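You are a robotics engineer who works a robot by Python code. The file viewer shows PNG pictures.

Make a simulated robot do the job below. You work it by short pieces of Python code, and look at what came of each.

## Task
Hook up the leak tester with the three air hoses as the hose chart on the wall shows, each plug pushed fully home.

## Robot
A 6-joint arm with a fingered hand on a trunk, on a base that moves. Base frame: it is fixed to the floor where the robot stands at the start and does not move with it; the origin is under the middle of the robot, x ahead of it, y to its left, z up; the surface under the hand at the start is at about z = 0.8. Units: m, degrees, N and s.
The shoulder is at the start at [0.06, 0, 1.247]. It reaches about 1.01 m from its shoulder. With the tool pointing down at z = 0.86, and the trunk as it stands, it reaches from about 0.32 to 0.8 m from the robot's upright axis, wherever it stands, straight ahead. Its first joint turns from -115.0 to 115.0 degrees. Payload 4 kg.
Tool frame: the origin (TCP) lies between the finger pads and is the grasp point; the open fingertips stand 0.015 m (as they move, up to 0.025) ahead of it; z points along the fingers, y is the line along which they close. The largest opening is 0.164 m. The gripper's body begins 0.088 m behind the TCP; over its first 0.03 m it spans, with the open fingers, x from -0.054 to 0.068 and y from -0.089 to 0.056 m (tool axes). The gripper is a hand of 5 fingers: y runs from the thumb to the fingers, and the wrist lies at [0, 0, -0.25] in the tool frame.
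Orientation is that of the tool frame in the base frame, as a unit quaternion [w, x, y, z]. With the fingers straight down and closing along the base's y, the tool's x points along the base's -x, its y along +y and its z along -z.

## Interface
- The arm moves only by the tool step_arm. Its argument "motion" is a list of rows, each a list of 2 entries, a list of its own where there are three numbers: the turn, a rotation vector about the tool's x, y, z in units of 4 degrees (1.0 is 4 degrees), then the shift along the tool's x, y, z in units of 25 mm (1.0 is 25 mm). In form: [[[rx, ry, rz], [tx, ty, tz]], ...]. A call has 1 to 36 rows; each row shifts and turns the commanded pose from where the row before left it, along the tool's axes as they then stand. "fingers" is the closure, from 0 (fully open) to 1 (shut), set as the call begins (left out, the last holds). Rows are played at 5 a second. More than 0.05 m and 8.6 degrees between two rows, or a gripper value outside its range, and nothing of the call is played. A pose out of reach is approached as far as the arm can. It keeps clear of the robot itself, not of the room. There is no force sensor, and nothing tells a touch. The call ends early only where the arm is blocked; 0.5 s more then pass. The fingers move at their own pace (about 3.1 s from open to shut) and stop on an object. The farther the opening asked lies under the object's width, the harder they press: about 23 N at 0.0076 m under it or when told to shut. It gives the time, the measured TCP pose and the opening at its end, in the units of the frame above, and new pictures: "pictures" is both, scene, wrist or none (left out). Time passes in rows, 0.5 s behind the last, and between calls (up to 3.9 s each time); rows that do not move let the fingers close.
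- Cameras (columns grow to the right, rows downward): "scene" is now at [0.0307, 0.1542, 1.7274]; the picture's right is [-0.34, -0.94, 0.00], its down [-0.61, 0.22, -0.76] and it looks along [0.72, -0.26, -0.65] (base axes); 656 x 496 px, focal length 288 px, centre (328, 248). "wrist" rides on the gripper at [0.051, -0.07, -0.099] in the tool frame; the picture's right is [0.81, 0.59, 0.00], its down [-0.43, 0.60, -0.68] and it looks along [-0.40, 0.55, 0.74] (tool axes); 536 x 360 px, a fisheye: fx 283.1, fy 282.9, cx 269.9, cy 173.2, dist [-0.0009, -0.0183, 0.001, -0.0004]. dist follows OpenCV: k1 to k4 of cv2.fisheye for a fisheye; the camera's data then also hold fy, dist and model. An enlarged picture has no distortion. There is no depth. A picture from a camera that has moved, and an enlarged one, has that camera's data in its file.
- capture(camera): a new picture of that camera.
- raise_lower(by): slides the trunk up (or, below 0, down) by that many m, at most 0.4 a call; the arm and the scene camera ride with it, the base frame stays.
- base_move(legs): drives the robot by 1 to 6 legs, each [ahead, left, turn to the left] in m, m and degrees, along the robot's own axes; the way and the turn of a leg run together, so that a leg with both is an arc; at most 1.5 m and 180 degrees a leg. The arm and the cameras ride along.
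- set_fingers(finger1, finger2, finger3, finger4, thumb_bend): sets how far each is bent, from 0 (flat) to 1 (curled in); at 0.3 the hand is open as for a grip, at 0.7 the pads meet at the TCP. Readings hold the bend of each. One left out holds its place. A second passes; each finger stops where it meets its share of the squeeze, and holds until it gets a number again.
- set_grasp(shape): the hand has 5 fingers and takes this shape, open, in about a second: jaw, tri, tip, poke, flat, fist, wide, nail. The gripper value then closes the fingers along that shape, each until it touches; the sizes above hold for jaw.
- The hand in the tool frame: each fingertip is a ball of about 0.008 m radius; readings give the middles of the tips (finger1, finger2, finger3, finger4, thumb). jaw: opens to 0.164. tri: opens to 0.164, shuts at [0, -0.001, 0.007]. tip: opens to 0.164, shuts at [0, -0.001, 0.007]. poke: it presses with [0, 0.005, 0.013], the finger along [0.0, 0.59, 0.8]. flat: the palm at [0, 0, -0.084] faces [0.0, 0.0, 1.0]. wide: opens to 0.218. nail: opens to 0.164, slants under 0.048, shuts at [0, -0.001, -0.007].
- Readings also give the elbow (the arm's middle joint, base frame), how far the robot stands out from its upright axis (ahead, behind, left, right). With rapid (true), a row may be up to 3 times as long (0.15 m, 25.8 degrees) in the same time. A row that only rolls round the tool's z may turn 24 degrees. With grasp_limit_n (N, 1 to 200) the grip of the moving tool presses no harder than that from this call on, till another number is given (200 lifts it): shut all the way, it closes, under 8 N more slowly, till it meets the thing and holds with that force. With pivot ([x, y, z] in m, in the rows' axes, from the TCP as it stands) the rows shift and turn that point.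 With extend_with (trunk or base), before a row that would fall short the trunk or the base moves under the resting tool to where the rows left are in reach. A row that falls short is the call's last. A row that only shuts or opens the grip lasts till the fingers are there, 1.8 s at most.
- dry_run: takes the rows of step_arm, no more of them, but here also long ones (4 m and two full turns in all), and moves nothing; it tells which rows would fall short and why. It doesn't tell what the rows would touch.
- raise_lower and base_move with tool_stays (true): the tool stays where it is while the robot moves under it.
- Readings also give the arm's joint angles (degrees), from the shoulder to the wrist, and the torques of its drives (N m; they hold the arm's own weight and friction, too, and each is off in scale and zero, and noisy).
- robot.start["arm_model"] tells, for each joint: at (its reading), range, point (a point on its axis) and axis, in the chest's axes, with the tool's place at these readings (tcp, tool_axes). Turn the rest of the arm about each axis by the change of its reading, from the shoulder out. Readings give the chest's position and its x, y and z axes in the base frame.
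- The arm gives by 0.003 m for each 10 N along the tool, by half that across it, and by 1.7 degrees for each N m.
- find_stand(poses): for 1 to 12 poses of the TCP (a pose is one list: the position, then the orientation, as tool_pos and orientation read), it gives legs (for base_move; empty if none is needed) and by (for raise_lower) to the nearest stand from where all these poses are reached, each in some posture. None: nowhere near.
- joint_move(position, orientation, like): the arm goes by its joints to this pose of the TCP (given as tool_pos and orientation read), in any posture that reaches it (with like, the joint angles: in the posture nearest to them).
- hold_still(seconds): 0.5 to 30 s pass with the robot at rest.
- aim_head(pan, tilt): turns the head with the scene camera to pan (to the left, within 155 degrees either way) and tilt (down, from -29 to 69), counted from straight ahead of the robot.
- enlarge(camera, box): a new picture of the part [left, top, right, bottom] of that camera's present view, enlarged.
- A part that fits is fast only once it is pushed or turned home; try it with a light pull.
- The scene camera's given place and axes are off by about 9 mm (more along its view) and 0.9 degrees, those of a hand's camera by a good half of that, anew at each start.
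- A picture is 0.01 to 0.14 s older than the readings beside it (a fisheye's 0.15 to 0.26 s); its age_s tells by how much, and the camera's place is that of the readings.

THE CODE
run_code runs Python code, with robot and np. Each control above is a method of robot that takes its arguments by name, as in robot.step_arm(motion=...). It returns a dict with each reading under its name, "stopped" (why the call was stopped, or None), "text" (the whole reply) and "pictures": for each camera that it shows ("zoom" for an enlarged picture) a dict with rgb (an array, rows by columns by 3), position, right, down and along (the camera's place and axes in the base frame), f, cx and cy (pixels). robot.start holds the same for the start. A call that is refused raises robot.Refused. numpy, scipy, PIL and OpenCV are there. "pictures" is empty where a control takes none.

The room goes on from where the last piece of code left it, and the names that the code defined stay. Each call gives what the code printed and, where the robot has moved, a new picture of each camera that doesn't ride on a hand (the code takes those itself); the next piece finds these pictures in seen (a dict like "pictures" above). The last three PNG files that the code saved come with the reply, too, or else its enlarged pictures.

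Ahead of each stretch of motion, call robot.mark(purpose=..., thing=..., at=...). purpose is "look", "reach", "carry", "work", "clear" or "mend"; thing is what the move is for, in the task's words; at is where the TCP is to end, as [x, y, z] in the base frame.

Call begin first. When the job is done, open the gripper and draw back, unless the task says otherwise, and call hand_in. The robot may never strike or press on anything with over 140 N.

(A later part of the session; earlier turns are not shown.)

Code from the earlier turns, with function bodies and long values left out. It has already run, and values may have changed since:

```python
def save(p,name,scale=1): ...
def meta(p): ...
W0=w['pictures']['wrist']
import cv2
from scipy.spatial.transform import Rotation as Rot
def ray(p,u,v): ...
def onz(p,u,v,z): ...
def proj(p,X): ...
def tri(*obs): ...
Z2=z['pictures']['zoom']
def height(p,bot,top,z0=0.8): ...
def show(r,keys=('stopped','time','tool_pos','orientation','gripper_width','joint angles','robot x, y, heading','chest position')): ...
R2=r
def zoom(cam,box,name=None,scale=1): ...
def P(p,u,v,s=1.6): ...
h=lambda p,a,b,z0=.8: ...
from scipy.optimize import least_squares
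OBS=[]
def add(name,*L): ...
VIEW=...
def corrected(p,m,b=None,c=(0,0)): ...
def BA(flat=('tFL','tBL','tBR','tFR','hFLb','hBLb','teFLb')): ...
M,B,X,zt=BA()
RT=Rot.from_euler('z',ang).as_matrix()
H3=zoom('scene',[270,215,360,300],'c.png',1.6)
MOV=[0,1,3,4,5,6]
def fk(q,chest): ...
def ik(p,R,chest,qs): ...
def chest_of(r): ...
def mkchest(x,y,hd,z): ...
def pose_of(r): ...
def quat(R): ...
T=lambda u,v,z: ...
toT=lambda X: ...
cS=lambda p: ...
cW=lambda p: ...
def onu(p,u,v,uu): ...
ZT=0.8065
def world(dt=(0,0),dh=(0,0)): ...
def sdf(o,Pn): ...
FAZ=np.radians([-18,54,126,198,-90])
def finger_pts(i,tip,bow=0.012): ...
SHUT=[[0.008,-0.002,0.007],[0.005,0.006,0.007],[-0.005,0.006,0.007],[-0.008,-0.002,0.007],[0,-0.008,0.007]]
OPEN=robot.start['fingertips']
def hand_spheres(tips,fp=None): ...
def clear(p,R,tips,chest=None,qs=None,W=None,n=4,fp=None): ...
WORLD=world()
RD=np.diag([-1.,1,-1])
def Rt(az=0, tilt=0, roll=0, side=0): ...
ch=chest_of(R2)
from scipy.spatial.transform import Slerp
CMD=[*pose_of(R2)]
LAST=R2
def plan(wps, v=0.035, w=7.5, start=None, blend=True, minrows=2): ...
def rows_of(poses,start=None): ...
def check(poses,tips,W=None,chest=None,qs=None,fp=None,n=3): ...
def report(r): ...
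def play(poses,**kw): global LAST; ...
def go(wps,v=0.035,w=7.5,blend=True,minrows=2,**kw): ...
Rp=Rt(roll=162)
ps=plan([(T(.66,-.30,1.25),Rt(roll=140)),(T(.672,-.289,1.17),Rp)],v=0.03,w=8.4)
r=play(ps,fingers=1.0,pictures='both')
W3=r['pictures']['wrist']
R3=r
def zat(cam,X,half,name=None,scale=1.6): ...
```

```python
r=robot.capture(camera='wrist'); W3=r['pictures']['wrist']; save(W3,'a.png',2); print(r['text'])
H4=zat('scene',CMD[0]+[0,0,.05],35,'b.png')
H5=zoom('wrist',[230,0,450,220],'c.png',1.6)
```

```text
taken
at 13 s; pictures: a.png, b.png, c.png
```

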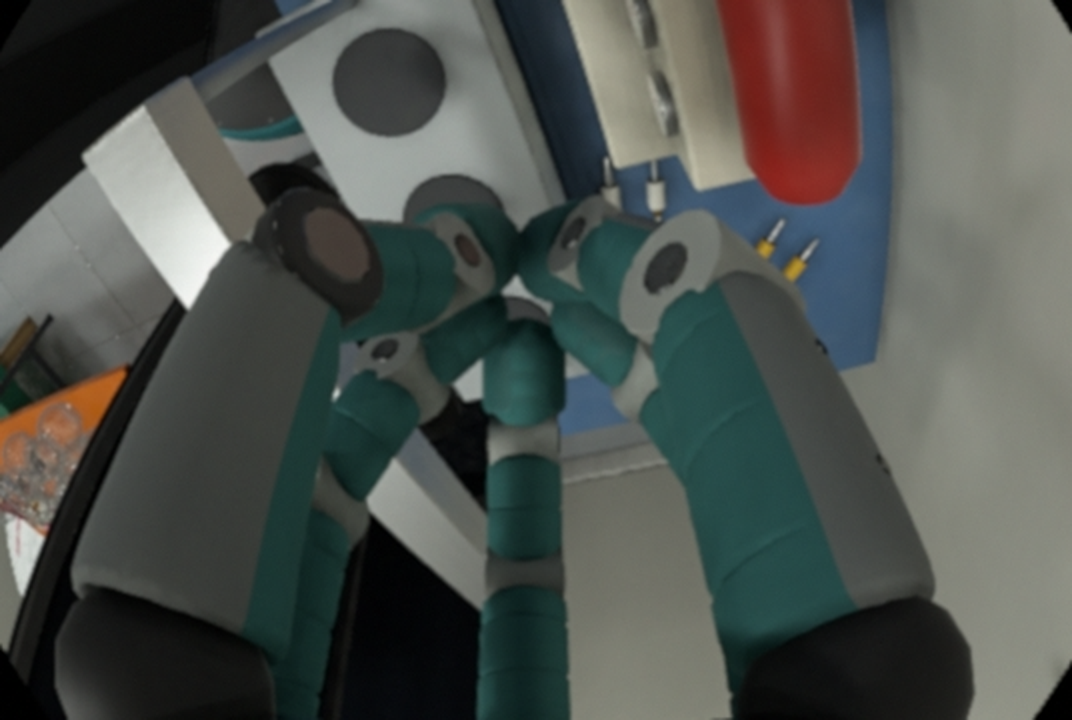

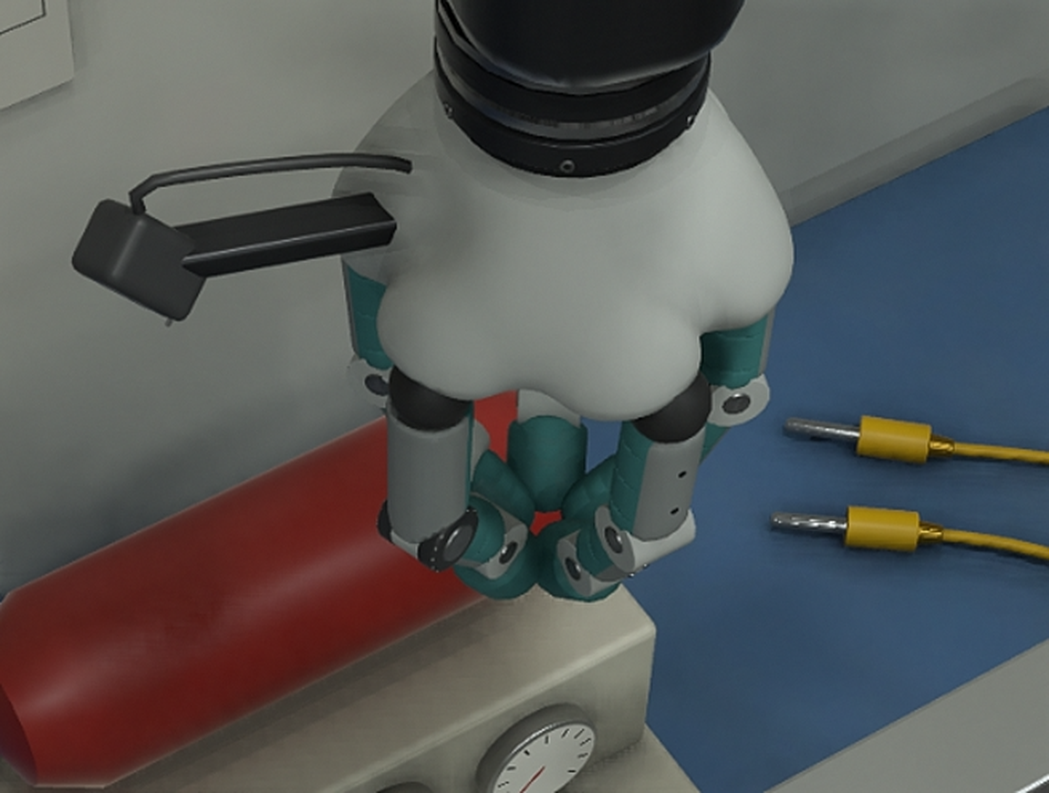

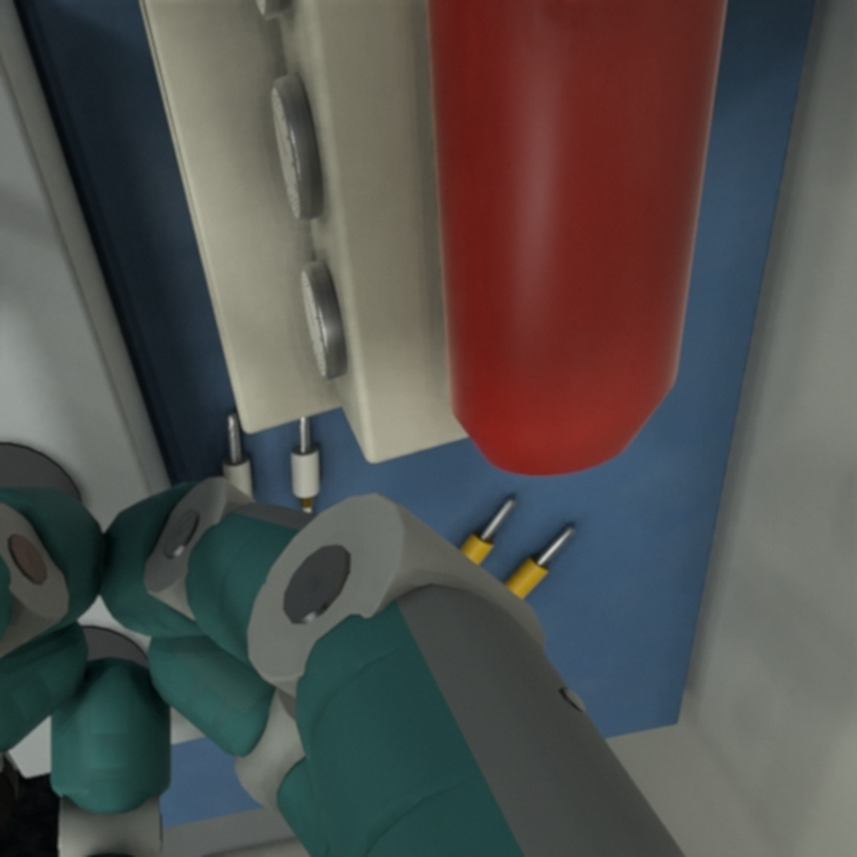

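```python
def wray_tool(p,Rr,u,v):
    # ray in tool frame using nominal mount + correction
    q=dict(p); q.update(position=np.array([0.051,-0.07,-0.099]),right=WR[:,0],down=WR[:,1],along=WR[:,2]); q['position']=WP
    return ray(corrected(q,M['wrist']),u,v)
p0,R0=pose_of(robot.start); WR=R0.T@np.array([W0['right'],W0['down'],W0['along']]).T; WP=R0.T@(W0['position']-p0); print(WP,WR)
def fj(u,v,az=-18,off=-0.009):
    o,d=wray_tool(W0,None,u/2,v/2); a=np.radians(az); e=np.array([np.cos(a),np.sin(a),0]); n=np.array([-np.sin(a),np.cos(a),0])
    t=(off-o@n)/(d@n); X=o+t*d; return np.array([X@e,X[2]])
print('shut PIP,DIP,MCP',fj(665,265),fj(573,233),fj(860,690,off=0),'tip',fj(555,262,off=0))
print('thumb shut',fj(335,243,-90,.009),fj(466,250,-90,.009),fj(165,680,-90,0))
print('half',fj(780,175),fj(661,139),'tip',fj(625,182,off=0))
print('open',fj(893,116),fj(822,3))
def wtool(p=W0):
    q=dict(p); q.update(position=WP,right=WR[:,0],down=WR[:,1],along=WR[:,2]); return corrected(q,M['wrist'])
print([proj(wtool(),t)*2 for t in R3['fingertips']],[proj(wtool(),t)*2 for t in OPEN[1:4]])
print('white',[toT(onz(*P(cW(H5),*uv),0.815)) for uv in [(234,415),(237,464),(305,418),(305,452),(305,497),(308,513)]])
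print('yellow',[toT(onz(*P(cW(H5),*uv),0.815)) for uv in [(513,497),(483,540),(574,526),(538,565)]])
print('slot',toT(onz(*P(cW(H5),246,433),0.895)),toT(onz(*P(cW(H5),143,0),0.895)),toT(onz(*P(cW(H5),0,70),0.896)),toT(onz(*P(cW(H5),368,462),0.966)))
```

```text
[ 0.0518 -0.0702 -0.0985] [[ 0.8084 -0.4319 -0.4001]
 [ 0.5887  0.5965  0.5456]
 [ 0.003  -0.6765  0.7364]]
shut PIP,DIP,MCP [ 0.0416 -0.0288] [0.0226 0.005 ] [ 0.0459 -0.0896] tip [0.0052 0.0225]
thumb shut [ 0.0564 -0.0404] [ 0.0353 -0.0168] [ 0.0544 -0.0906]
half [ 0.0633 -0.0326] [0.0499 0.0041] tip [0.0327 0.0236]
open [ 0.0792 -0.0403] [ 0.0894 -0.0056]
[array([626.2426, 230.7808]), array([664.2902, 346.2216]), array([545.4193, 406.4658]), array([429.2313, 339.7764]), array([452.2044, 215.7402])] [array([831.7062, 386.7558]), array([544.0073, 510.0476]), array([254.7115, 387.5659])]
white [array([ 0.691 , -0.4177,  0.815 ]), array([ 0.6857, -0.4479,  0.815 ]), array([ 0.7295, -0.4324,  0.815 ]), array([ 0.7258, -0.4532,  0.815 ]), array([ 0.7206, -0.4828,  0.815 ]), array([ 0.7205, -0.4945,  0.815 ])]
yellow [array([ 0.8432, -0.5237,  0.815 ]), array([ 0.8245, -0.55  ,  0.815 ]), array([ 0.8801, -0.5576,  0.815 ]), array([ 0.8586, -0.5816,  0.815 ])]
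slot [ 0.6952 -0.3912  0.895 ] [ 0.6963 -0.2257  0.895 ] [ 0.6413 -0.2277  0.896 ] [ 0.7388 -0.3836  0.966 ]
at 13 s; pictures: none, as the robot has not moved
```

```python
# joint fit: wrist-camera mount + finger link geometry from 5-fold symmetry
WP=np.array([0.051,-0.07,-0.099]); al=-WP/np.linalg.norm(WP)
WR0=np.array([[0.8090,0.5878,0],[-0.4319,0.5965,-0.6765],[-0.4001,0.5456,0.7364]]).T
U_,_,V_=np.linalg.svd(WR0);WR=U_@V_
def wcam(m): 
    q=dict(W0); q.update(position=WP,right=WR[:,0],down=WR[:,1],along=WR[:,2]); return corrected(q,m)
def fpt(i,r,z,off=0):
    a=FAZ[i]; return np.array([r*np.cos(a)-off*np.sin(a),r*np.sin(a)+off*np.cos(a),z])
D1=zoom('wrist',[150,80,390,320],'a.png',1.8)
print(meta(D1))
```

```text
{'position': array([ 0.7202, -0.1112,  1.2676]), 'right': array([ 0.9837, -0.1799, -0.0061]), 'down': array([-0.1281, -0.7234,  0.6784]), 'along': array([-0.1264, -0.6665, -0.7346]), 'f': 531.8, 'cx': 267.6, 'cy': 201.0, 'age_s': 0.245}
at 13 s; pictures: a.png
```

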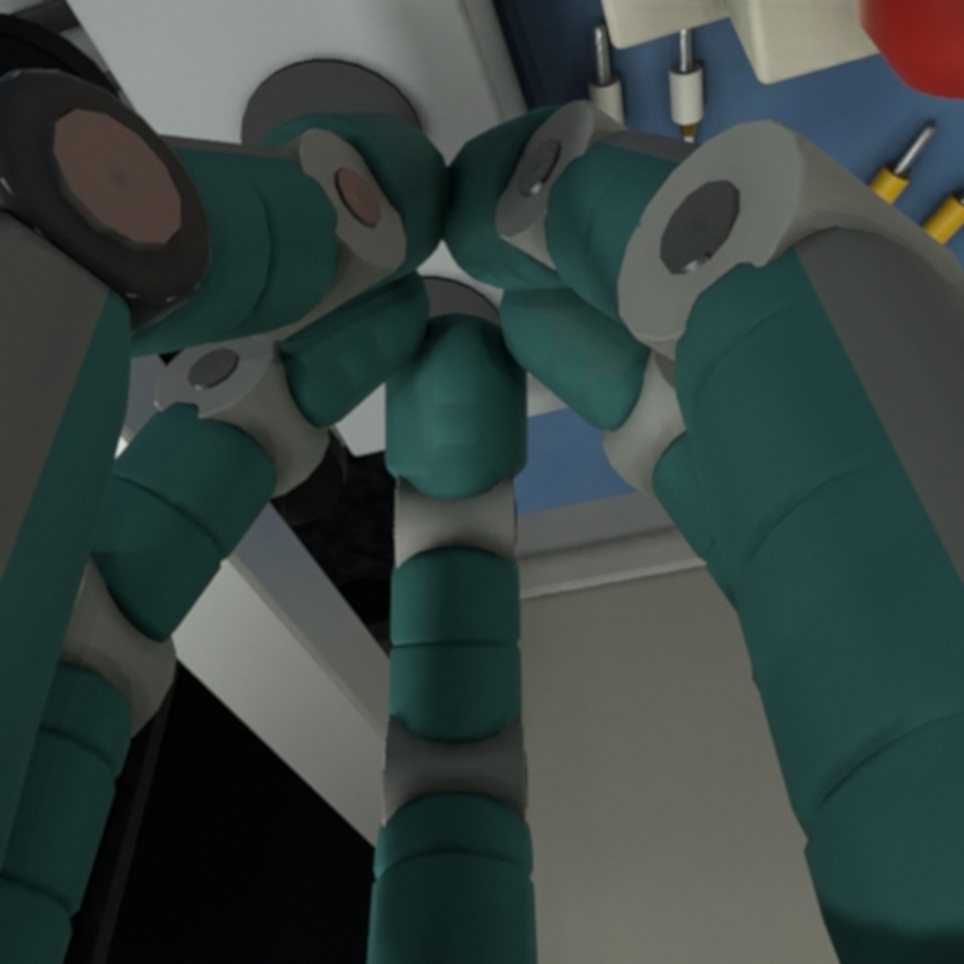

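```python
VIEW['w3']=('wrist',(.149,-.11))
add('dA',('w3',W3,389,82,2)); add('dC',('w3',W3,508,330,2))
add('y2tip',('w3',H5,513,497,1.6)); add('y1tip',('w3',H5,574,526,1.6)); add('tBR',('w3',H5,678,723,1.6))
add('upFRt',('w3',H5,368,462,1.6),('s2',H3,843,236,1.6))
add('w1b1',('w3',H5,305,497,1.6),('s0',Z2,398,95,1)); add('w1b0',('w3',H5,305,452,1.6),('s0',Z2,366,102,1))
add('hFLt',('w3',W3,270,62,2)); OBS.pop()
OBS[:]=[o for o in OBS if not (o[0]=='hFLt' and o[1]=='w0')]
def wcamp(p,m):
    q=dict(p); q.update(position=WP,right=WR[:,0],down=WR[:,1],along=WR[:,2]); return corrected(q,m)
n3=np.array([-np.sin(FAZ[2]),np.cos(FAZ[2]),0]); e3=np.array([np.cos(FAZ[2]),np.sin(FAZ[2]),0])
def extra(m):
    r=[]; q=wcamp(D1,m)
    for (u,v),rr in [((456,380),.016),((456,510),.03),((455,640),.036),((455,770),.046),((453,950),.046)]:
        o,d=ray(q,*P(D1,u,v,1.8)[1:]); t=(rr-o@e3)/(d@e3); r.append(((o+t*d)@n3)/0.0003)
    q=wcamp(W0,m)
    r+=list((proj(q,OPEN[2])-np.array([529,517])/2+.25)/1.5)+list((proj(q,OPEN[3])-np.array([227,383])/2+.25)/1.5)
    return r
def BA(flat=('tFL','tBL','tBR','tFR','hFLb','hBLb','teFLb'),Xinit=None):
    names=sorted({o[0] for o in OBS}); vids=sorted(VIEW)
    X0=np.array([Xinit[n] if Xinit and n in Xinit else tri(*[(o[2],o[3],o[4]) for o in OBS if o[0]==n])[0] for n in names])
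    nv=len(vids)
    def unpack(x): return dict(scene=x[:6],wrist=x[6:12]),dict(zip(vids,x[13:13+6*nv].reshape(-1,6))),dict(zip(names,x[13+6*nv:].reshape(-1,3))),x[12]
    def f(x):
        M,B,X,zt=unpack(x); r=[]; cache={}
        for n,vid,p,u,v in OBS:
            if id(p) not in cache: cache[id(p)]=corrected(p,M[VIEW[vid][0]],B[vid],VIEW[vid][1])
            sg=1.5 if p['f']>400 else 0.8
            r+=list((proj(cache[id(p)],X[n])-[u,v])/sg)
        r+=list(M['scene']/([.007]*3+[.012]*3))+list(M['wrist']/([.004]*3+[.007]*3))
        for vid in vids: r+=list(B[vid]/([.0015]*3+[.002,.002,.003]))
        r+=[(X[n][2]-zt)/.001 for n in flat]+extra(M['wrist'])
        return np.array(r)
    x0=np.r_[np.zeros(12),.8,np.zeros(6*nv),X0.ravel()]
    s=least_squares(f,x0,loss='soft_l1',x_scale=0.01,max_nfev=40); M,B,X,zt=unpack(s.x)
    res=s.fun[:2*len(OBS)].reshape(-1,2)
    print('rms',np.sqrt((res**2).mean()),'table z',zt,[(o[0],o[1],rr.round(1)) for o,rr in zip(OBS,res) if np.abs(rr).max()>2.5],np.round(extra(M['wrist']),1))
    return M,B,X,zt
M,B,X,zt=BA(Xinit=X)
print({k:(v[:3]*1000,np.degrees(v[3:])) for k,v in M.items()})
print({k:((v[:3]*1000).round(1),np.degrees(v[3:]).round(2)) for k,v in B.items()})
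d=X['hFLt']-X['hFRt']; print('ang',np.degrees(np.arctan2(-d[0],d[1])))
for n in X: print(n,toT(X[n]))
print('shut PIP,DIP,MCP',fj(665,265),fj(573,233),fj(860,690,off=0),'tip',fj(555,262,off=0))
print('thumb shut',fj(335,243,-90,.009),fj(466,250,-90,.009),fj(165,680,-90,0))
print('half',fj(780,175),fj(661,139),'tip',fj(625,182,off=0))
print('open',fj(893,116),fj(822,3))
```

```text
rms 0.6469940236844175 table z 0.799230181746322 [('tFL', 's1', array([-3.9,  2.1])), ('hBLb', 's0', array([-0.5, -2.7])), ('hBLb', 's1', array([4. , 1.2]))] [ 0.   0.2  0.1  0.1 -0.1  0.2 -0.7  0.1  0.4]
{'scene': (array([-1.8071,  5.1345, -7.7318]), array([-0.6834,  0.0583, -1.1227])), 'wrist': (array([ 2.5767,  0.2053, 11.2353]), array([-0.3302,  0.5264,  0.1399]))}
{'s0': (array([-0.2,  0.5,  0.1]), array([-0.01,  0.01,  0.02])), 's1': (array([-0. , -0.3,  0.3]), array([ 0.  , -0.01, -0.01])), 's2': (array([-0.3, -0.1, -0.3]), array([-0.01,  0.02,  0.04])), 'w0': (array([ 1.9, -0.6, -1.4]), array([0.01, 0.02, 0.01])), 'w2': (array([0. , 0.2, 0.3]), array([ 0.05,  0.01, -0.05])), 'w3': (array([-0.8,  0.3,  0.8]), array([-0.  , -0.02,  0.  ]))}
ang 8.03186535251495
barBRt [ 0.5903 -0.5901  1.1304]
barFRb [ 0.5533 -0.5884  1.113 ]
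barFRt [ 0.5559 -0.5896  1.1308]
dA [ 0.5701 -0.2826  0.8914]
dB [ 0.5689 -0.4004  0.8938]
dC [ 0.5708 -0.5188  0.8897]
g1 [ 0.7347 -0.2231  0.9239]
g2 [ 0.7357 -0.2828  0.9227]
g3 [ 0.7355 -0.343   0.9234]
hBLb [ 0.6424 -0.2055  0.7993]
hBLt [ 0.6425 -0.2058  0.8886]
hBRt [ 0.6443 -0.5918  0.8921]
hFLb [ 0.4978 -0.208   0.7994]
hFLt [ 0.4978 -0.2067  0.8865]
hFRt [ 0.499  -0.5933  0.8884]
p1 [ 0.6979 -0.2234  0.8381]
p2 [ 0.6987 -0.2834  0.8371]
pA [ 0.4961 -0.2404  0.838 ]
pB [ 0.4963 -0.3004  0.8389]
pC [ 0.4968 -0.3609  0.8377]
r1f [ 0.8787 -0.1085  0.8106]
r1tip [ 0.9456 -0.1204  0.8092]
r2f [ 0.8728 -0.1475  0.8083]
r2tip [ 0.9382 -0.1598  0.8102]
tBL [0.9758 0.0255 0.7989]
tBR [ 0.975  -0.7886  0.7992]
tFL [0.477  0.0255 0.7992]
tFR [ 0.478  -0.7904  0.7992]
teFLb [ 0.7    -0.1706  0.7993]
teFLt [ 0.6992 -0.1705  0.8878]
upFLt [ 0.7438 -0.1751  0.9583]
upFRt [ 0.7405 -0.3875  0.9642]
w1b0 [ 0.7282 -0.4589  0.8079]
w1b1 [ 0.7233 -0.4873  0.808 ]
y1f [ 0.8359 -0.6109  0.8137]
y1tip [ 0.8831 -0.5628  0.8087]
y2f [ 0.8034 -0.5806  0.8142]
y2tip [ 0.8461 -0.5292  0.8092]
shut PIP,DIP,MCP [ 0.0436 -0.0352] [ 0.028  -0.0074] [ 0.0465 -0.0852] tip [0.0118 0.0105]
thumb shut [ 0.0484 -0.0357] [ 0.0274 -0.012 ] [ 0.0462 -0.0854]
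half [ 0.0615 -0.0383] [ 0.0504 -0.0079] tip [0.0352 0.0118]
open [ 0.0747 -0.0446] [ 0.0831 -0.0156]
at 13 s; pictures: none, as the robot has not moved
```

```python
ZT=0.7995
def world(dt=(0,0),dh=(0,0)):
    W={}
    def box(n,lo,hi,d=(0,0)): W[n]=('box',np.array(lo)+[*d,0],np.array(hi)+[*d,0])
    def cyl(n,c,r,z0,z1,d=(0,0)): W[n]=('cyl',np.array(c)+d,r,z0,z1)
    box('table',[.477,-.79,ZT-.03],[.976,.026,ZT])
    box('head',[.497,-.593,ZT],[.643,-.207,.889],dh)
    box('bar',[.553,-.592,1.111],[.591,-.21,1.131],dh)
    cyl('postL',[.571,-.218],.007,.88,1.12,dh);cyl('postR',[.572,-.585],.007,.88,1.12,dh)
    for n,v in zip('ABC',[-.2826,-.4004,-.5188]): cyl('pad'+n,[.57,v],.031,1.061,1.111,dh); cyl('disc'+n,[.57,v],.042,.88,.892,dh)
    box('tlow',[.699,-.396,ZT],[.849,-.171,.888],dt)
    box('tup',[.744,-.391,.88],[.845,-.175,.961],dt)
    box('gauges',[.734,-.364,.902],[.747,-.202,.945],dt)
    box('tank',[.77,-.391,.95],[.838,-.181,1.03],dt)
    box('wall',[.988,-2,0],[1.2,2,2.5]); box('hooks',[.89,-.72,1.36],[1.0,.03,1.48])
    box('cab',[.55,.12,0],[1.0,.6,1.44])
    return W
WORLD=world()
from scipy.optimize import brentq
LK=(0.0495,0.0305,0.022)
def finger_joints(i,tip):
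    tip=np.array(tip); e=np.array([np.cos(FAZ[i]),np.sin(FAZ[i]),0]); k=0.046*e+[0,0,-0.085]
    d=tip-k; h=d.copy(); h[2]=0
    if np.linalg.norm(h)>0.01: e=h/np.linalg.norm(h)*np.sign(h@e)
    L=np.linalg.norm(d); 
    def ch(b): return np.array([[LK[0]*np.sin(0),LK[0]],[-LK[1]*np.sin(b),LK[1]*np.cos(b)],[-LK[2]*np.sin(1.5*b),LK[2]*np.cos(1.5*b)]])
    b=0 if L>=sum(LK) else brentq(lambda b:np.linalg.norm(ch(b).sum(0))-L,0,2.2)
    s=ch(b).sum(0); a=np.arctan2(d@e,d[2])-np.arctan2(s[0],s[1])
    J=[k]
    for l,th in zip(LK,[a,a-b,a-1.5*b]): J.append(J[-1]+l*(np.sin(th)*e+[0,0,np.cos(th)]))
    return J
from functools import lru_cache
@lru_cache(None)
def _fp(i,tip):
    J=finger_joints(i,tip); out=[]
    for a,b,n,r in zip(J,J[1:],(5,4,3),(.0095,.0092,.0088)): out+=[(a+(b-a)*s,r) for s in np.arange(n)/n]
    return out+[(J[-1],.0083)]
def finger_pts(i,tip): return _fp(i,tuple(np.round(tip,4)))
print(np.array(finger_joints(4,[0,-.012,.007])),np.array(finger_joints(4,[0,-.09,.007])))
SH=[[0.013*np.cos(a),0.013*np.sin(a),0.007] for a in FAZ]
ch=chest_of(LAST)
for pos in [(0.672,-.283,1.0),(0.672,-.283,.895),(0.672,-.283,.89),(0.672,-.283,.886),(0.68,-.283,.89)]:
    q,e,c=clear(T(*pos),Rp,SH,ch,LAST['joint angles'],n=6); print(pos,q.round(0),c)
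```

```text
[[ 0.     -0.046  -0.085 ]
 [ 0.     -0.0421 -0.0357]
 [ 0.     -0.0269 -0.0092]
 [ 0.     -0.012   0.007 ]] [[ 0.     -0.046  -0.085 ]
 [ 0.     -0.0682 -0.0408]
 [ 0.     -0.0811 -0.0131]
 [-0.     -0.09    0.007 ]]
(0.672, -0.283, 1.0) [-24.  46.   0. 105.   0.  29.  59.] [('palm/padA', 14), ('f4/padA', 16), ('palm/bar', 24), ('f4/bar', 34), ('flange/padA', 43), ('flange/bar', 47)]
(0.672, -0.283, 0.895) [-24.  60.   0.  98.   0.  21.  59.] [('f4/head', 3), ('f1/tlow', 5), ('f2/tlow', 5), ('f5/head', 15), ('f3/head', 15), ('f1/gauges', 17)]
(0.672, -0.283, 0.89) [-24.  61.   0.  98.   0.  21.  59.] [('f4/head', -1), ('f1/tlow', 1), ('f2/tlow', 1), ('f5/head', 14), ('f3/head', 14), ('f1/gauges', 17)]
(0.672, -0.283, 0.886) [-24.  61.   0.  98.   0.  21.  59.] [('f4/head', -3), ('f1/tlow', 0), ('f2/tlow', 0), ('f5/head', 12), ('f3/head', 12), ('f1/gauges', 17)]
(0.68, -0.283, 0.89) [-25.  61.   0.  96.   0.  22.  59.] [('f1/tlow', -4), ('f2/tlow', -4), ('f4/head', 5), ('f1/gauges', 9), ('f2/gauges', 9), ('f3/tlow', 15)]
at 13 s; pictures: none, as the robot has not moved
```

```python
ps=plan([(T(.675,-.283,1.05),Rp),(T(.672,-.283,.897),Rp)],v=0.03); check(ps,SH)
r=play(ps,pictures='wrist'); print(r['fingertips'],r['chest position']); R4=r
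W4=r['pictures']['wrist']; save(W4,'a.png',2)
H6=zat('scene',T(.70,-.28,.9),40,'b.png')
```

```text
12 rows, ikerr 0.0 qend [-24.  60.   0.  99.   0.  22.  59.] qmin [-24.  27.   0.  99.   0.  22.  58.] qmax [-24.  60.   0. 108.   0.  46.  59.] [('f4/head', (4, 11)), ('f1/tlow', (6, 11)), ('f2/tlow', (6, 11))]
t 16.1 stop None T [ 0.6702 -0.2829  0.8986] err(mm,T) [-1.8  0.1  1.6] rot [-0.   0.2 -0.2] w 0.0 q [-24.3, 59.1, 0.0, 99.6, -0.1, 21.4, 58.8] tau [1.05, -24.04, 2.11, -5.5, 0.19, 0.07, -0.21]
[[0.0027, 0.0004, 0.0094], [0.0047, 0.0093, 0.0089], [-0.0062, 0.0078, 0.0096], [-0.0067, -0.0014, 0.0095], [0.001, -0.0097, 0.0068]] [0.1494, -0.1094, 1.3653]
at 16 s; pictures: scene, a.png, b.png
```

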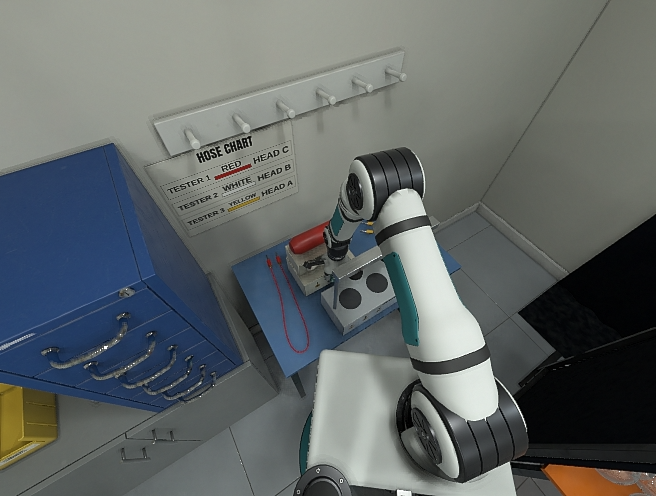

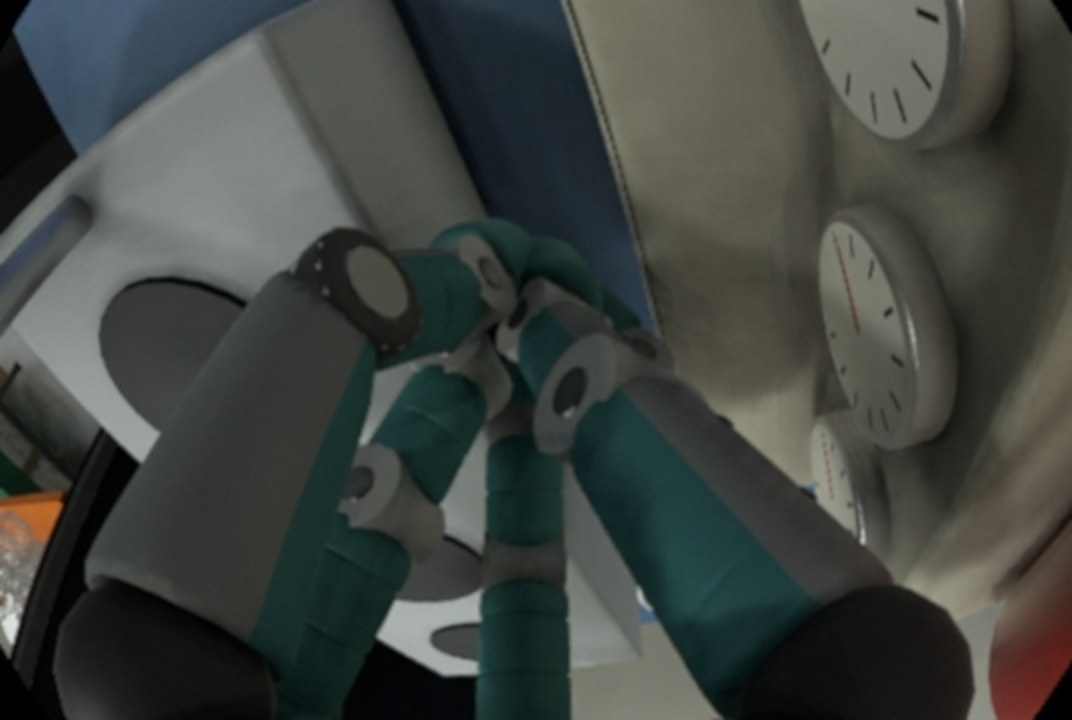

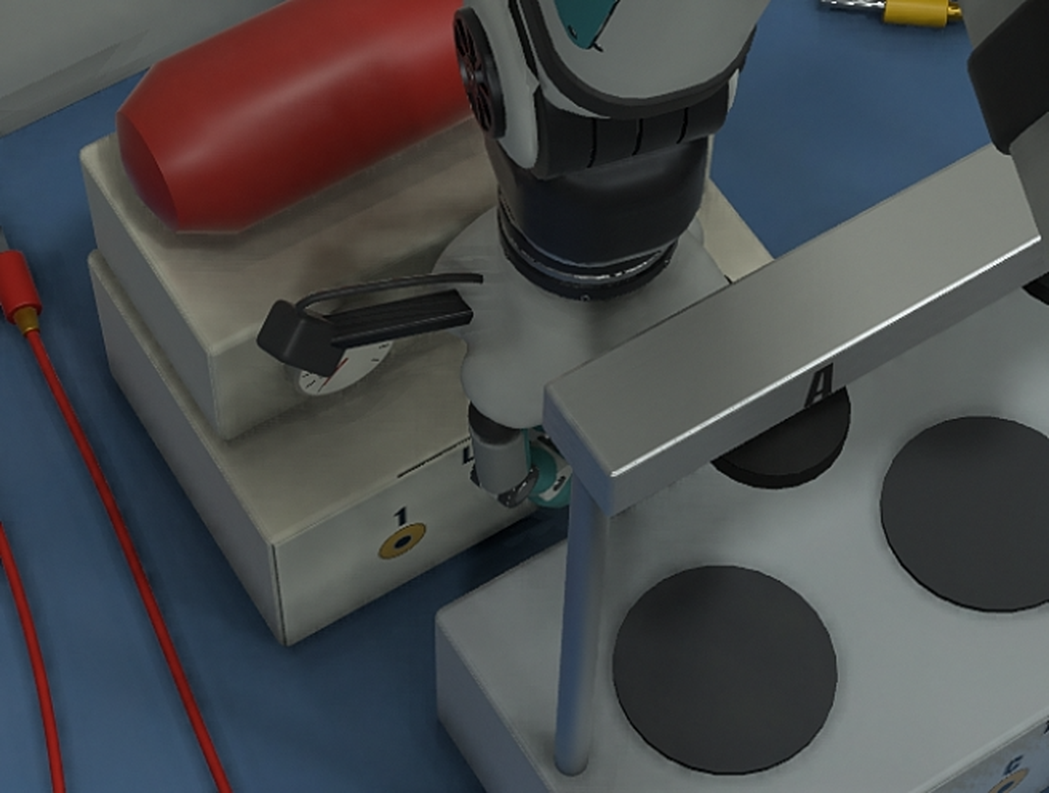

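```python
SH=r['fingertips']
for pos in [(0.672,-.283,.887),(0.674,-.283,.885),(0.676,-.283,.885),(0.68,-.283,.885)]:
    q,e,c=clear(T(*pos),Rp,SH,ch,LAST['joint angles'],n=4); print(pos,c)
def force(r,r0):
    # force on the tool (table frame) from torque change, assuming it acts at the TCP
    pp,RR,pts,axs=fk(r['joint angles'],chest_of(r)); J=np.array([np.cross(axs[i],pp-pts[i]) for i in MOV])
    dt=(np.array(r['joint torques'])-np.array(r0['joint torques']))[MOV]
    w=np.array([1,.7,1,3,3,0.]); F=np.linalg.lstsq(J*w[:,None],dt*w,rcond=None)[0]
    return toT(F).round(1)
robot.mark(purpose='work',thing='leak tester (slide it back for room at its ports)',at=T(.685,-.283,.884).tolist())
r=go([(T(.674,-.283,.885),Rp),(T(.684,-.283,.884),Rp)],v=0.004,pictures='wrist'); print(force(r,R4),r['fingertips'])
W5=r['pictures']['wrist']; save(W5,'a.png',2)
H7=zat('scene',T(.70,-.28,.9),40,'b.png')
```

```text
(0.672, -0.283, 0.887) [('f2/tlow', 4), ('f4/head', 8), ('f1/tlow', 11), ('f5/head', 14)]
(0.674, -0.283, 0.885) [('f2/tlow', 1), ('f1/tlow', 8), ('f4/head', 8), ('f5/head', 16)]
(0.676, -0.283, 0.885) [('f2/tlow', -1), ('f1/tlow', 6), ('f4/head', 10), ('f2/gauges', 15)]
(0.68, -0.283, 0.885) [('f2/tlow', -4), ('f1/tlow', 2), ('f2/gauges', 11), ('f5/tlow', 13)]
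t 18.2 stop None T [ 0.6757 -0.2826  0.8892] err(mm,T) [-8.3  0.4  5.2] rot [-0.1  0.3 -0.6] w 0.0 q [-24.6, 61.5, 0.0, 97.0, -0.5, 21.8, 60.0] tau [-0.75, -26.19, 2.08, -11.65, 0.25, -2.8, -0.44]
[11.9  0.2 -6.3] [[0.0026, -0.0003, 0.0085], [0.001, 0.0086, 0.0079], [-0.0077, 0.0069, 0.009], [-0.0069, -0.0023, 0.0101], [0.001, -0.0097, 0.0068]]
at 18 s; pictures: scene, a.png, b.png
```

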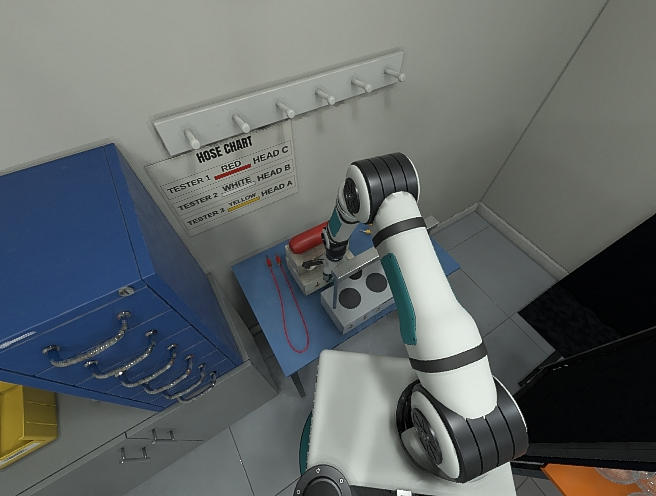

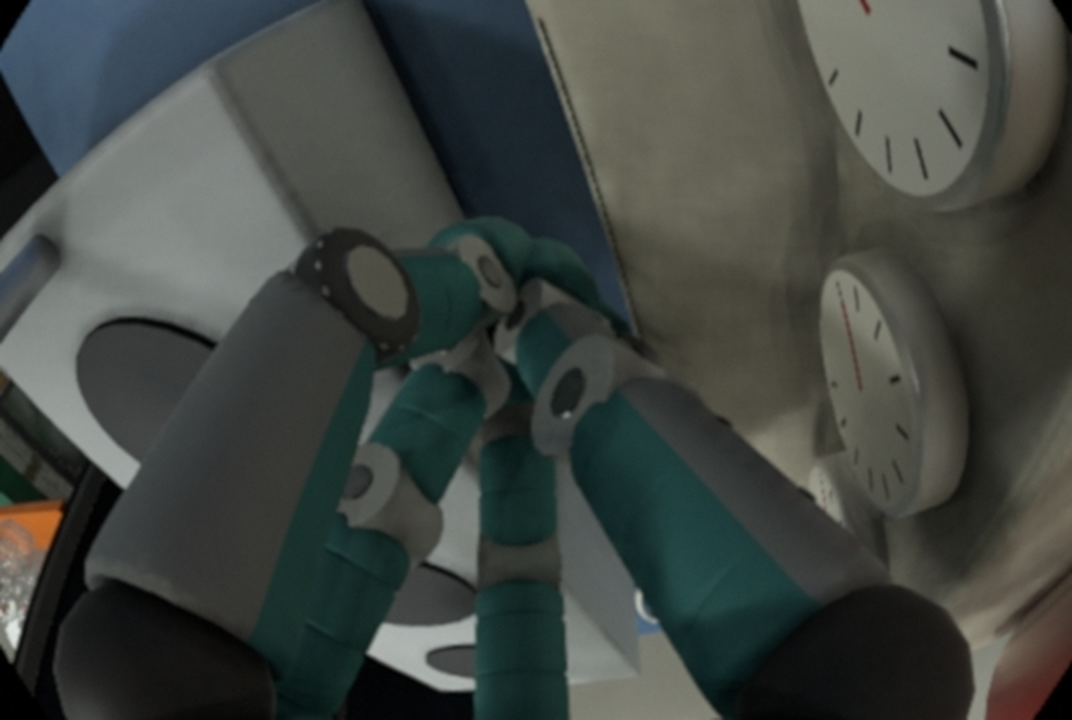

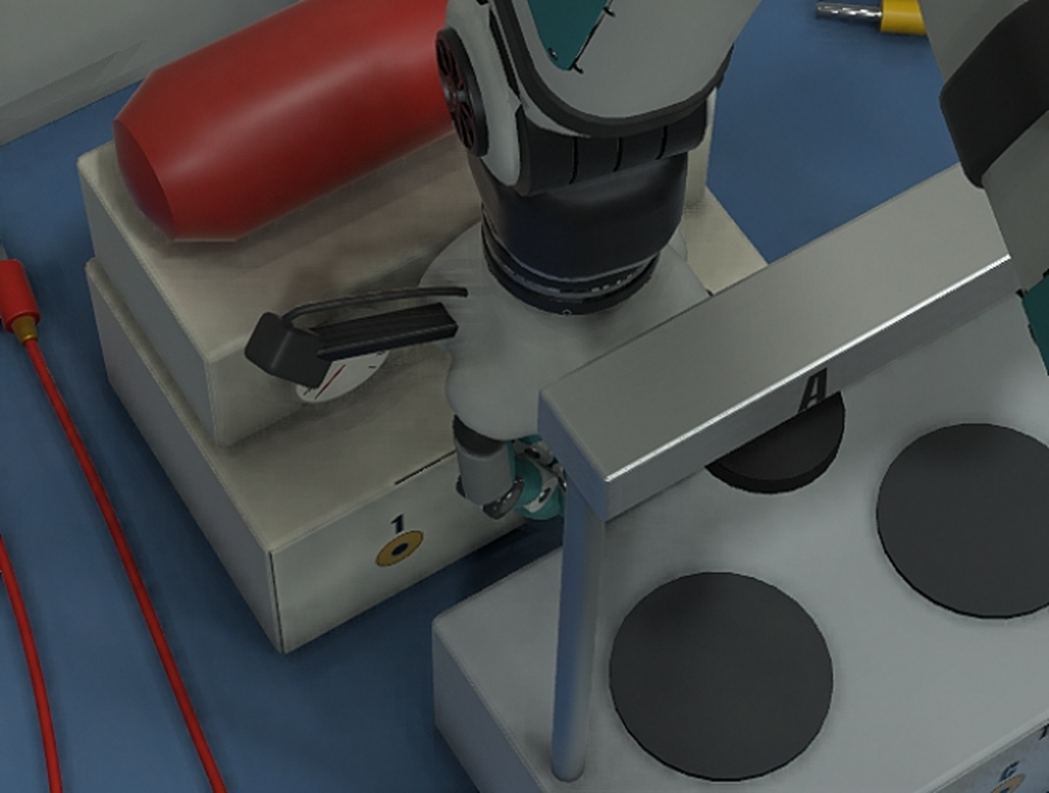

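```python
BOX=[285,255,345,300]
def gray(p): return cv2.cvtColor(np.asarray(p['rgb']).astype(np.uint8),cv2.COLOR_RGB2GRAY).astype(np.float32)
def track(pa,pb,Xw,h=25,s=30):
    a=proj(cS(pa),Xw).round().astype(int); ga,gb=gray(pa),gray(pb)
    t=ga[a[1]-h:a[1]+h,a[0]-h:a[0]+h]; res=cv2.matchTemplate(gb,t,cv2.TM_CCOEFF_NORMED); _,mx,_,loc=cv2.minMaxLoc(res)
    ua=a; ub=np.array(loc)+h
    return (toT(onz(cS(pb),*ub,Xw[2])-onz(cS(pa),*ua,Xw[2]))*1000).round(1)[:2],round(mx,2)
r=go([(T(.696,-.283,.884),Rp)],v=0.003,pictures='wrist'); print(force(r,R4),r['fingertips'])
W5=r['pictures']['wrist']; save(W5,'a.png',2)
H8=zat('scene',T(.70,-.28,.9),40,'b.png')
for n in('p1','teFLb','hBLt'): print(n,track(H6,H8,X[n]))
```

```text
t 19.9 stop None T [ 0.6854 -0.2838  0.8885] err(mm,T) [-10.6  -0.8   4.5] rot [ 0.1  0.4 -0.6] w 0.0 q [-24.7, 62.4, 0.0, 94.5, -0.2, 23.6, 59.7] tau [-3.91, -25.78, 1.97, -11.77, 0.94, -2.54, -0.39]
[12.7  6.3 -5.6] [[-0.003, 0.0104, 0.0039], [-0.0153, 0.0129, 0.0062], [-0.0206, -0.0021, 0.0101], [-0.0041, -0.0004, 0.0094], [0.0002, -0.0102, 0.0102]]
p1 (array([0.1, 0.5]), 0.98)
teFLb (array([-0.2,  0.1]), 0.98)
hBLt (array([-0.2,  0.4]), 0.99)
at 21 s; pictures: scene, a.png, b.png
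```

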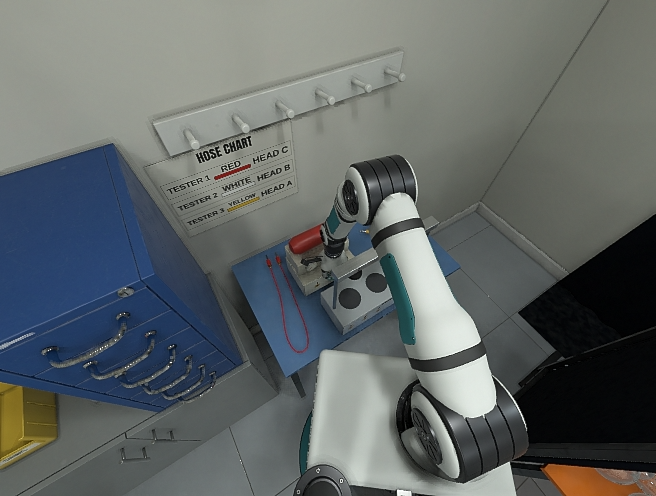

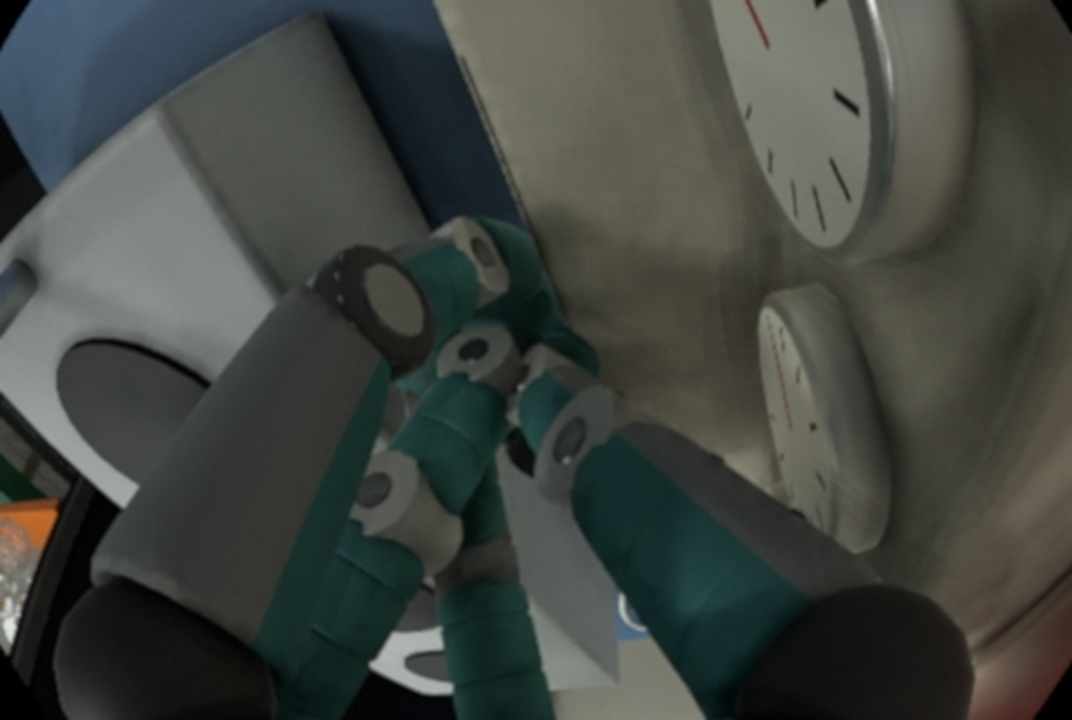

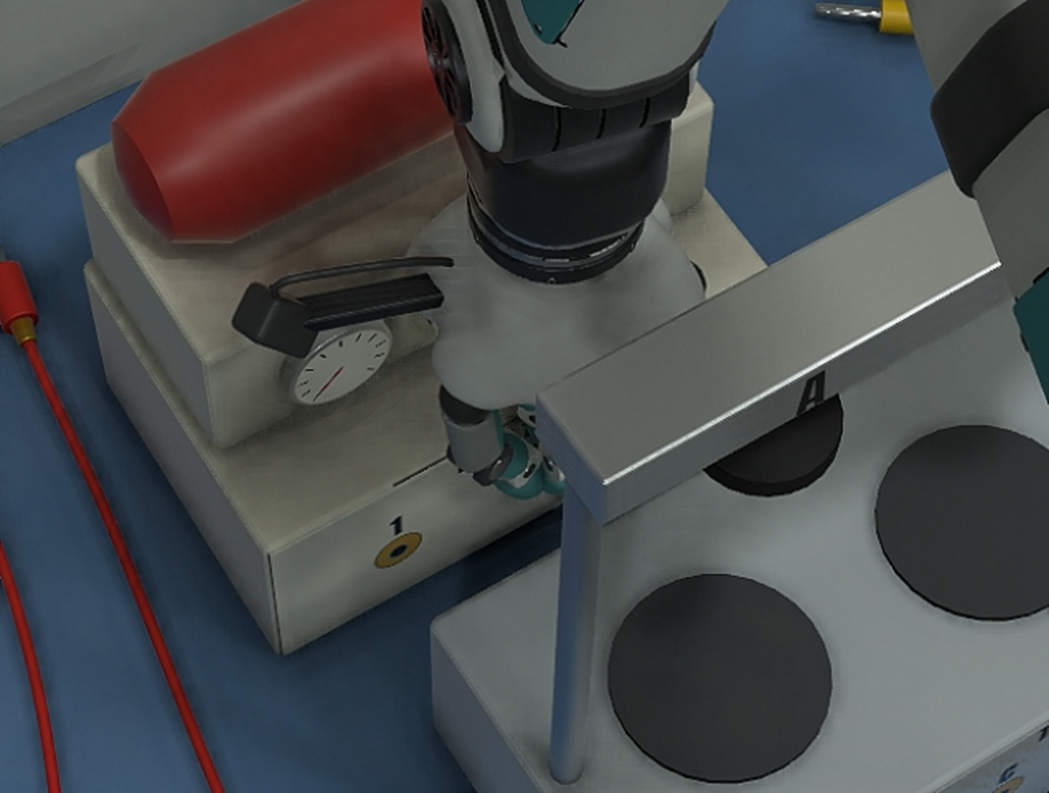

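```python
r=go([(T(.684,-.283,.895),Rp),(T(.688,-.283,.904),Rp),(T(.708,-.283,.904),Rp)],v=0.005,pictures='wrist'); print(force(r,R4),r['fingertips'])
W5=r['pictures']['wrist']; save(W5,'a.png',2)
H8=zat('scene',T(.70,-.28,.9),40,'b.png')
for n in('p1','teFLb','upFLt','hBLt'): print(n,track(H6,H8,X[n]))
```

```text
t 25.4 stop None T [ 0.6953 -0.2844  0.907 ] err(mm,T) [-12.7  -1.4   3. ] rot [-0.   1.4 -0.2] w 0.0 q [-25.1, 60.8, 0.0, 93.3, -0.6, 27.3, 60.1] tau [-3.75, -29.49, 2.05, -17.08, 1.27, -4.72, -0.17]
[21.2  4.6 -5.2] [[0.0015, 0.0097, 0.0059], [-0.0127, 0.0047, 0.0043], [-0.011, -0.0105, 0.0057], [0.0145, -0.0052, 0.0001], [0.0003, -0.0048, 0.0066]]
p1 (array([-0.2,  0.3]), 0.97)
teFLb (array([-0.1,  0.5]), 0.98)
upFLt (array([-0.3,  0.2]), 0.9)
hBLt (array([-0.,  0.]), 1.0)
at 25 s; pictures: scene, a.png, b.png
```

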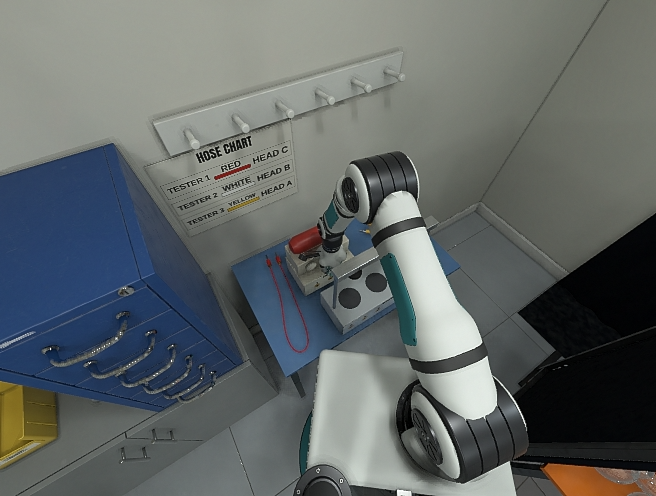

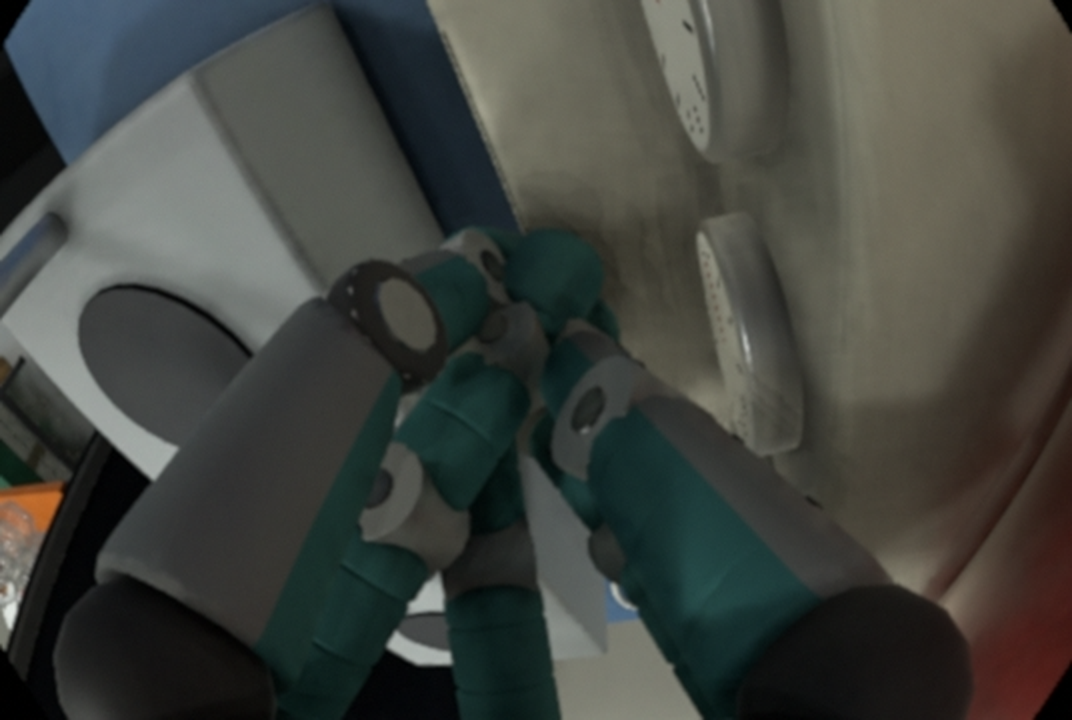

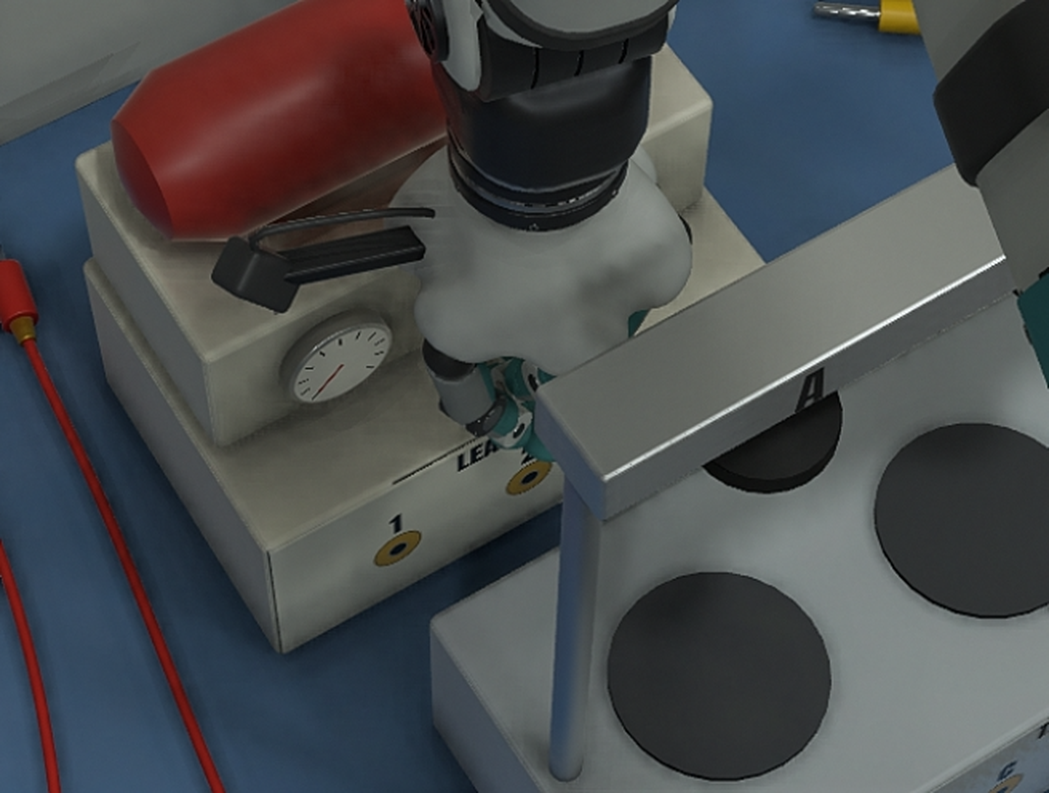

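```python
r=go([(T(.720,-.283,.904),Rp)],v=0.003,pictures='wrist'); print(force(r,R4),r['fingertips'])
H8=zat('scene',T(.70,-.28,.9),40,'b.png')
for n in('p1','teFLb','upFLt','hBLt'): print(n,track(H6,H8,X[n]))
```

```text
t 26.9 stop None T [ 0.6957 -0.2847  0.9071] err(mm,T) [-24.3  -1.7   3.1] rot [0.2 2.4 0. ] w 0.0 q [-25.2, 61.7, 0.0, 91.5, -0.8, 29.4, 60.1] tau [-5.84, -37.36, 2.02, -28.48, 2.24, -9.89, -0.13]
[42.1  5.2 -7.9] [[0.0015, 0.0097, 0.0059], [-0.0127, 0.0047, 0.0043], [-0.011, -0.0105, 0.0057], [0.0145, -0.0052, 0.0001], [0.0003, -0.0048, 0.0066]]
p1 (array([-0.1, -0.2]), 0.96)
teFLb (array([0.2, 0. ]), 0.99)
upFLt (array([-1.5,  0.2]), 0.89)
hBLt (array([-0.5,  0.3]), 0.99)
at 27 s; pictures: scene, b.png
```

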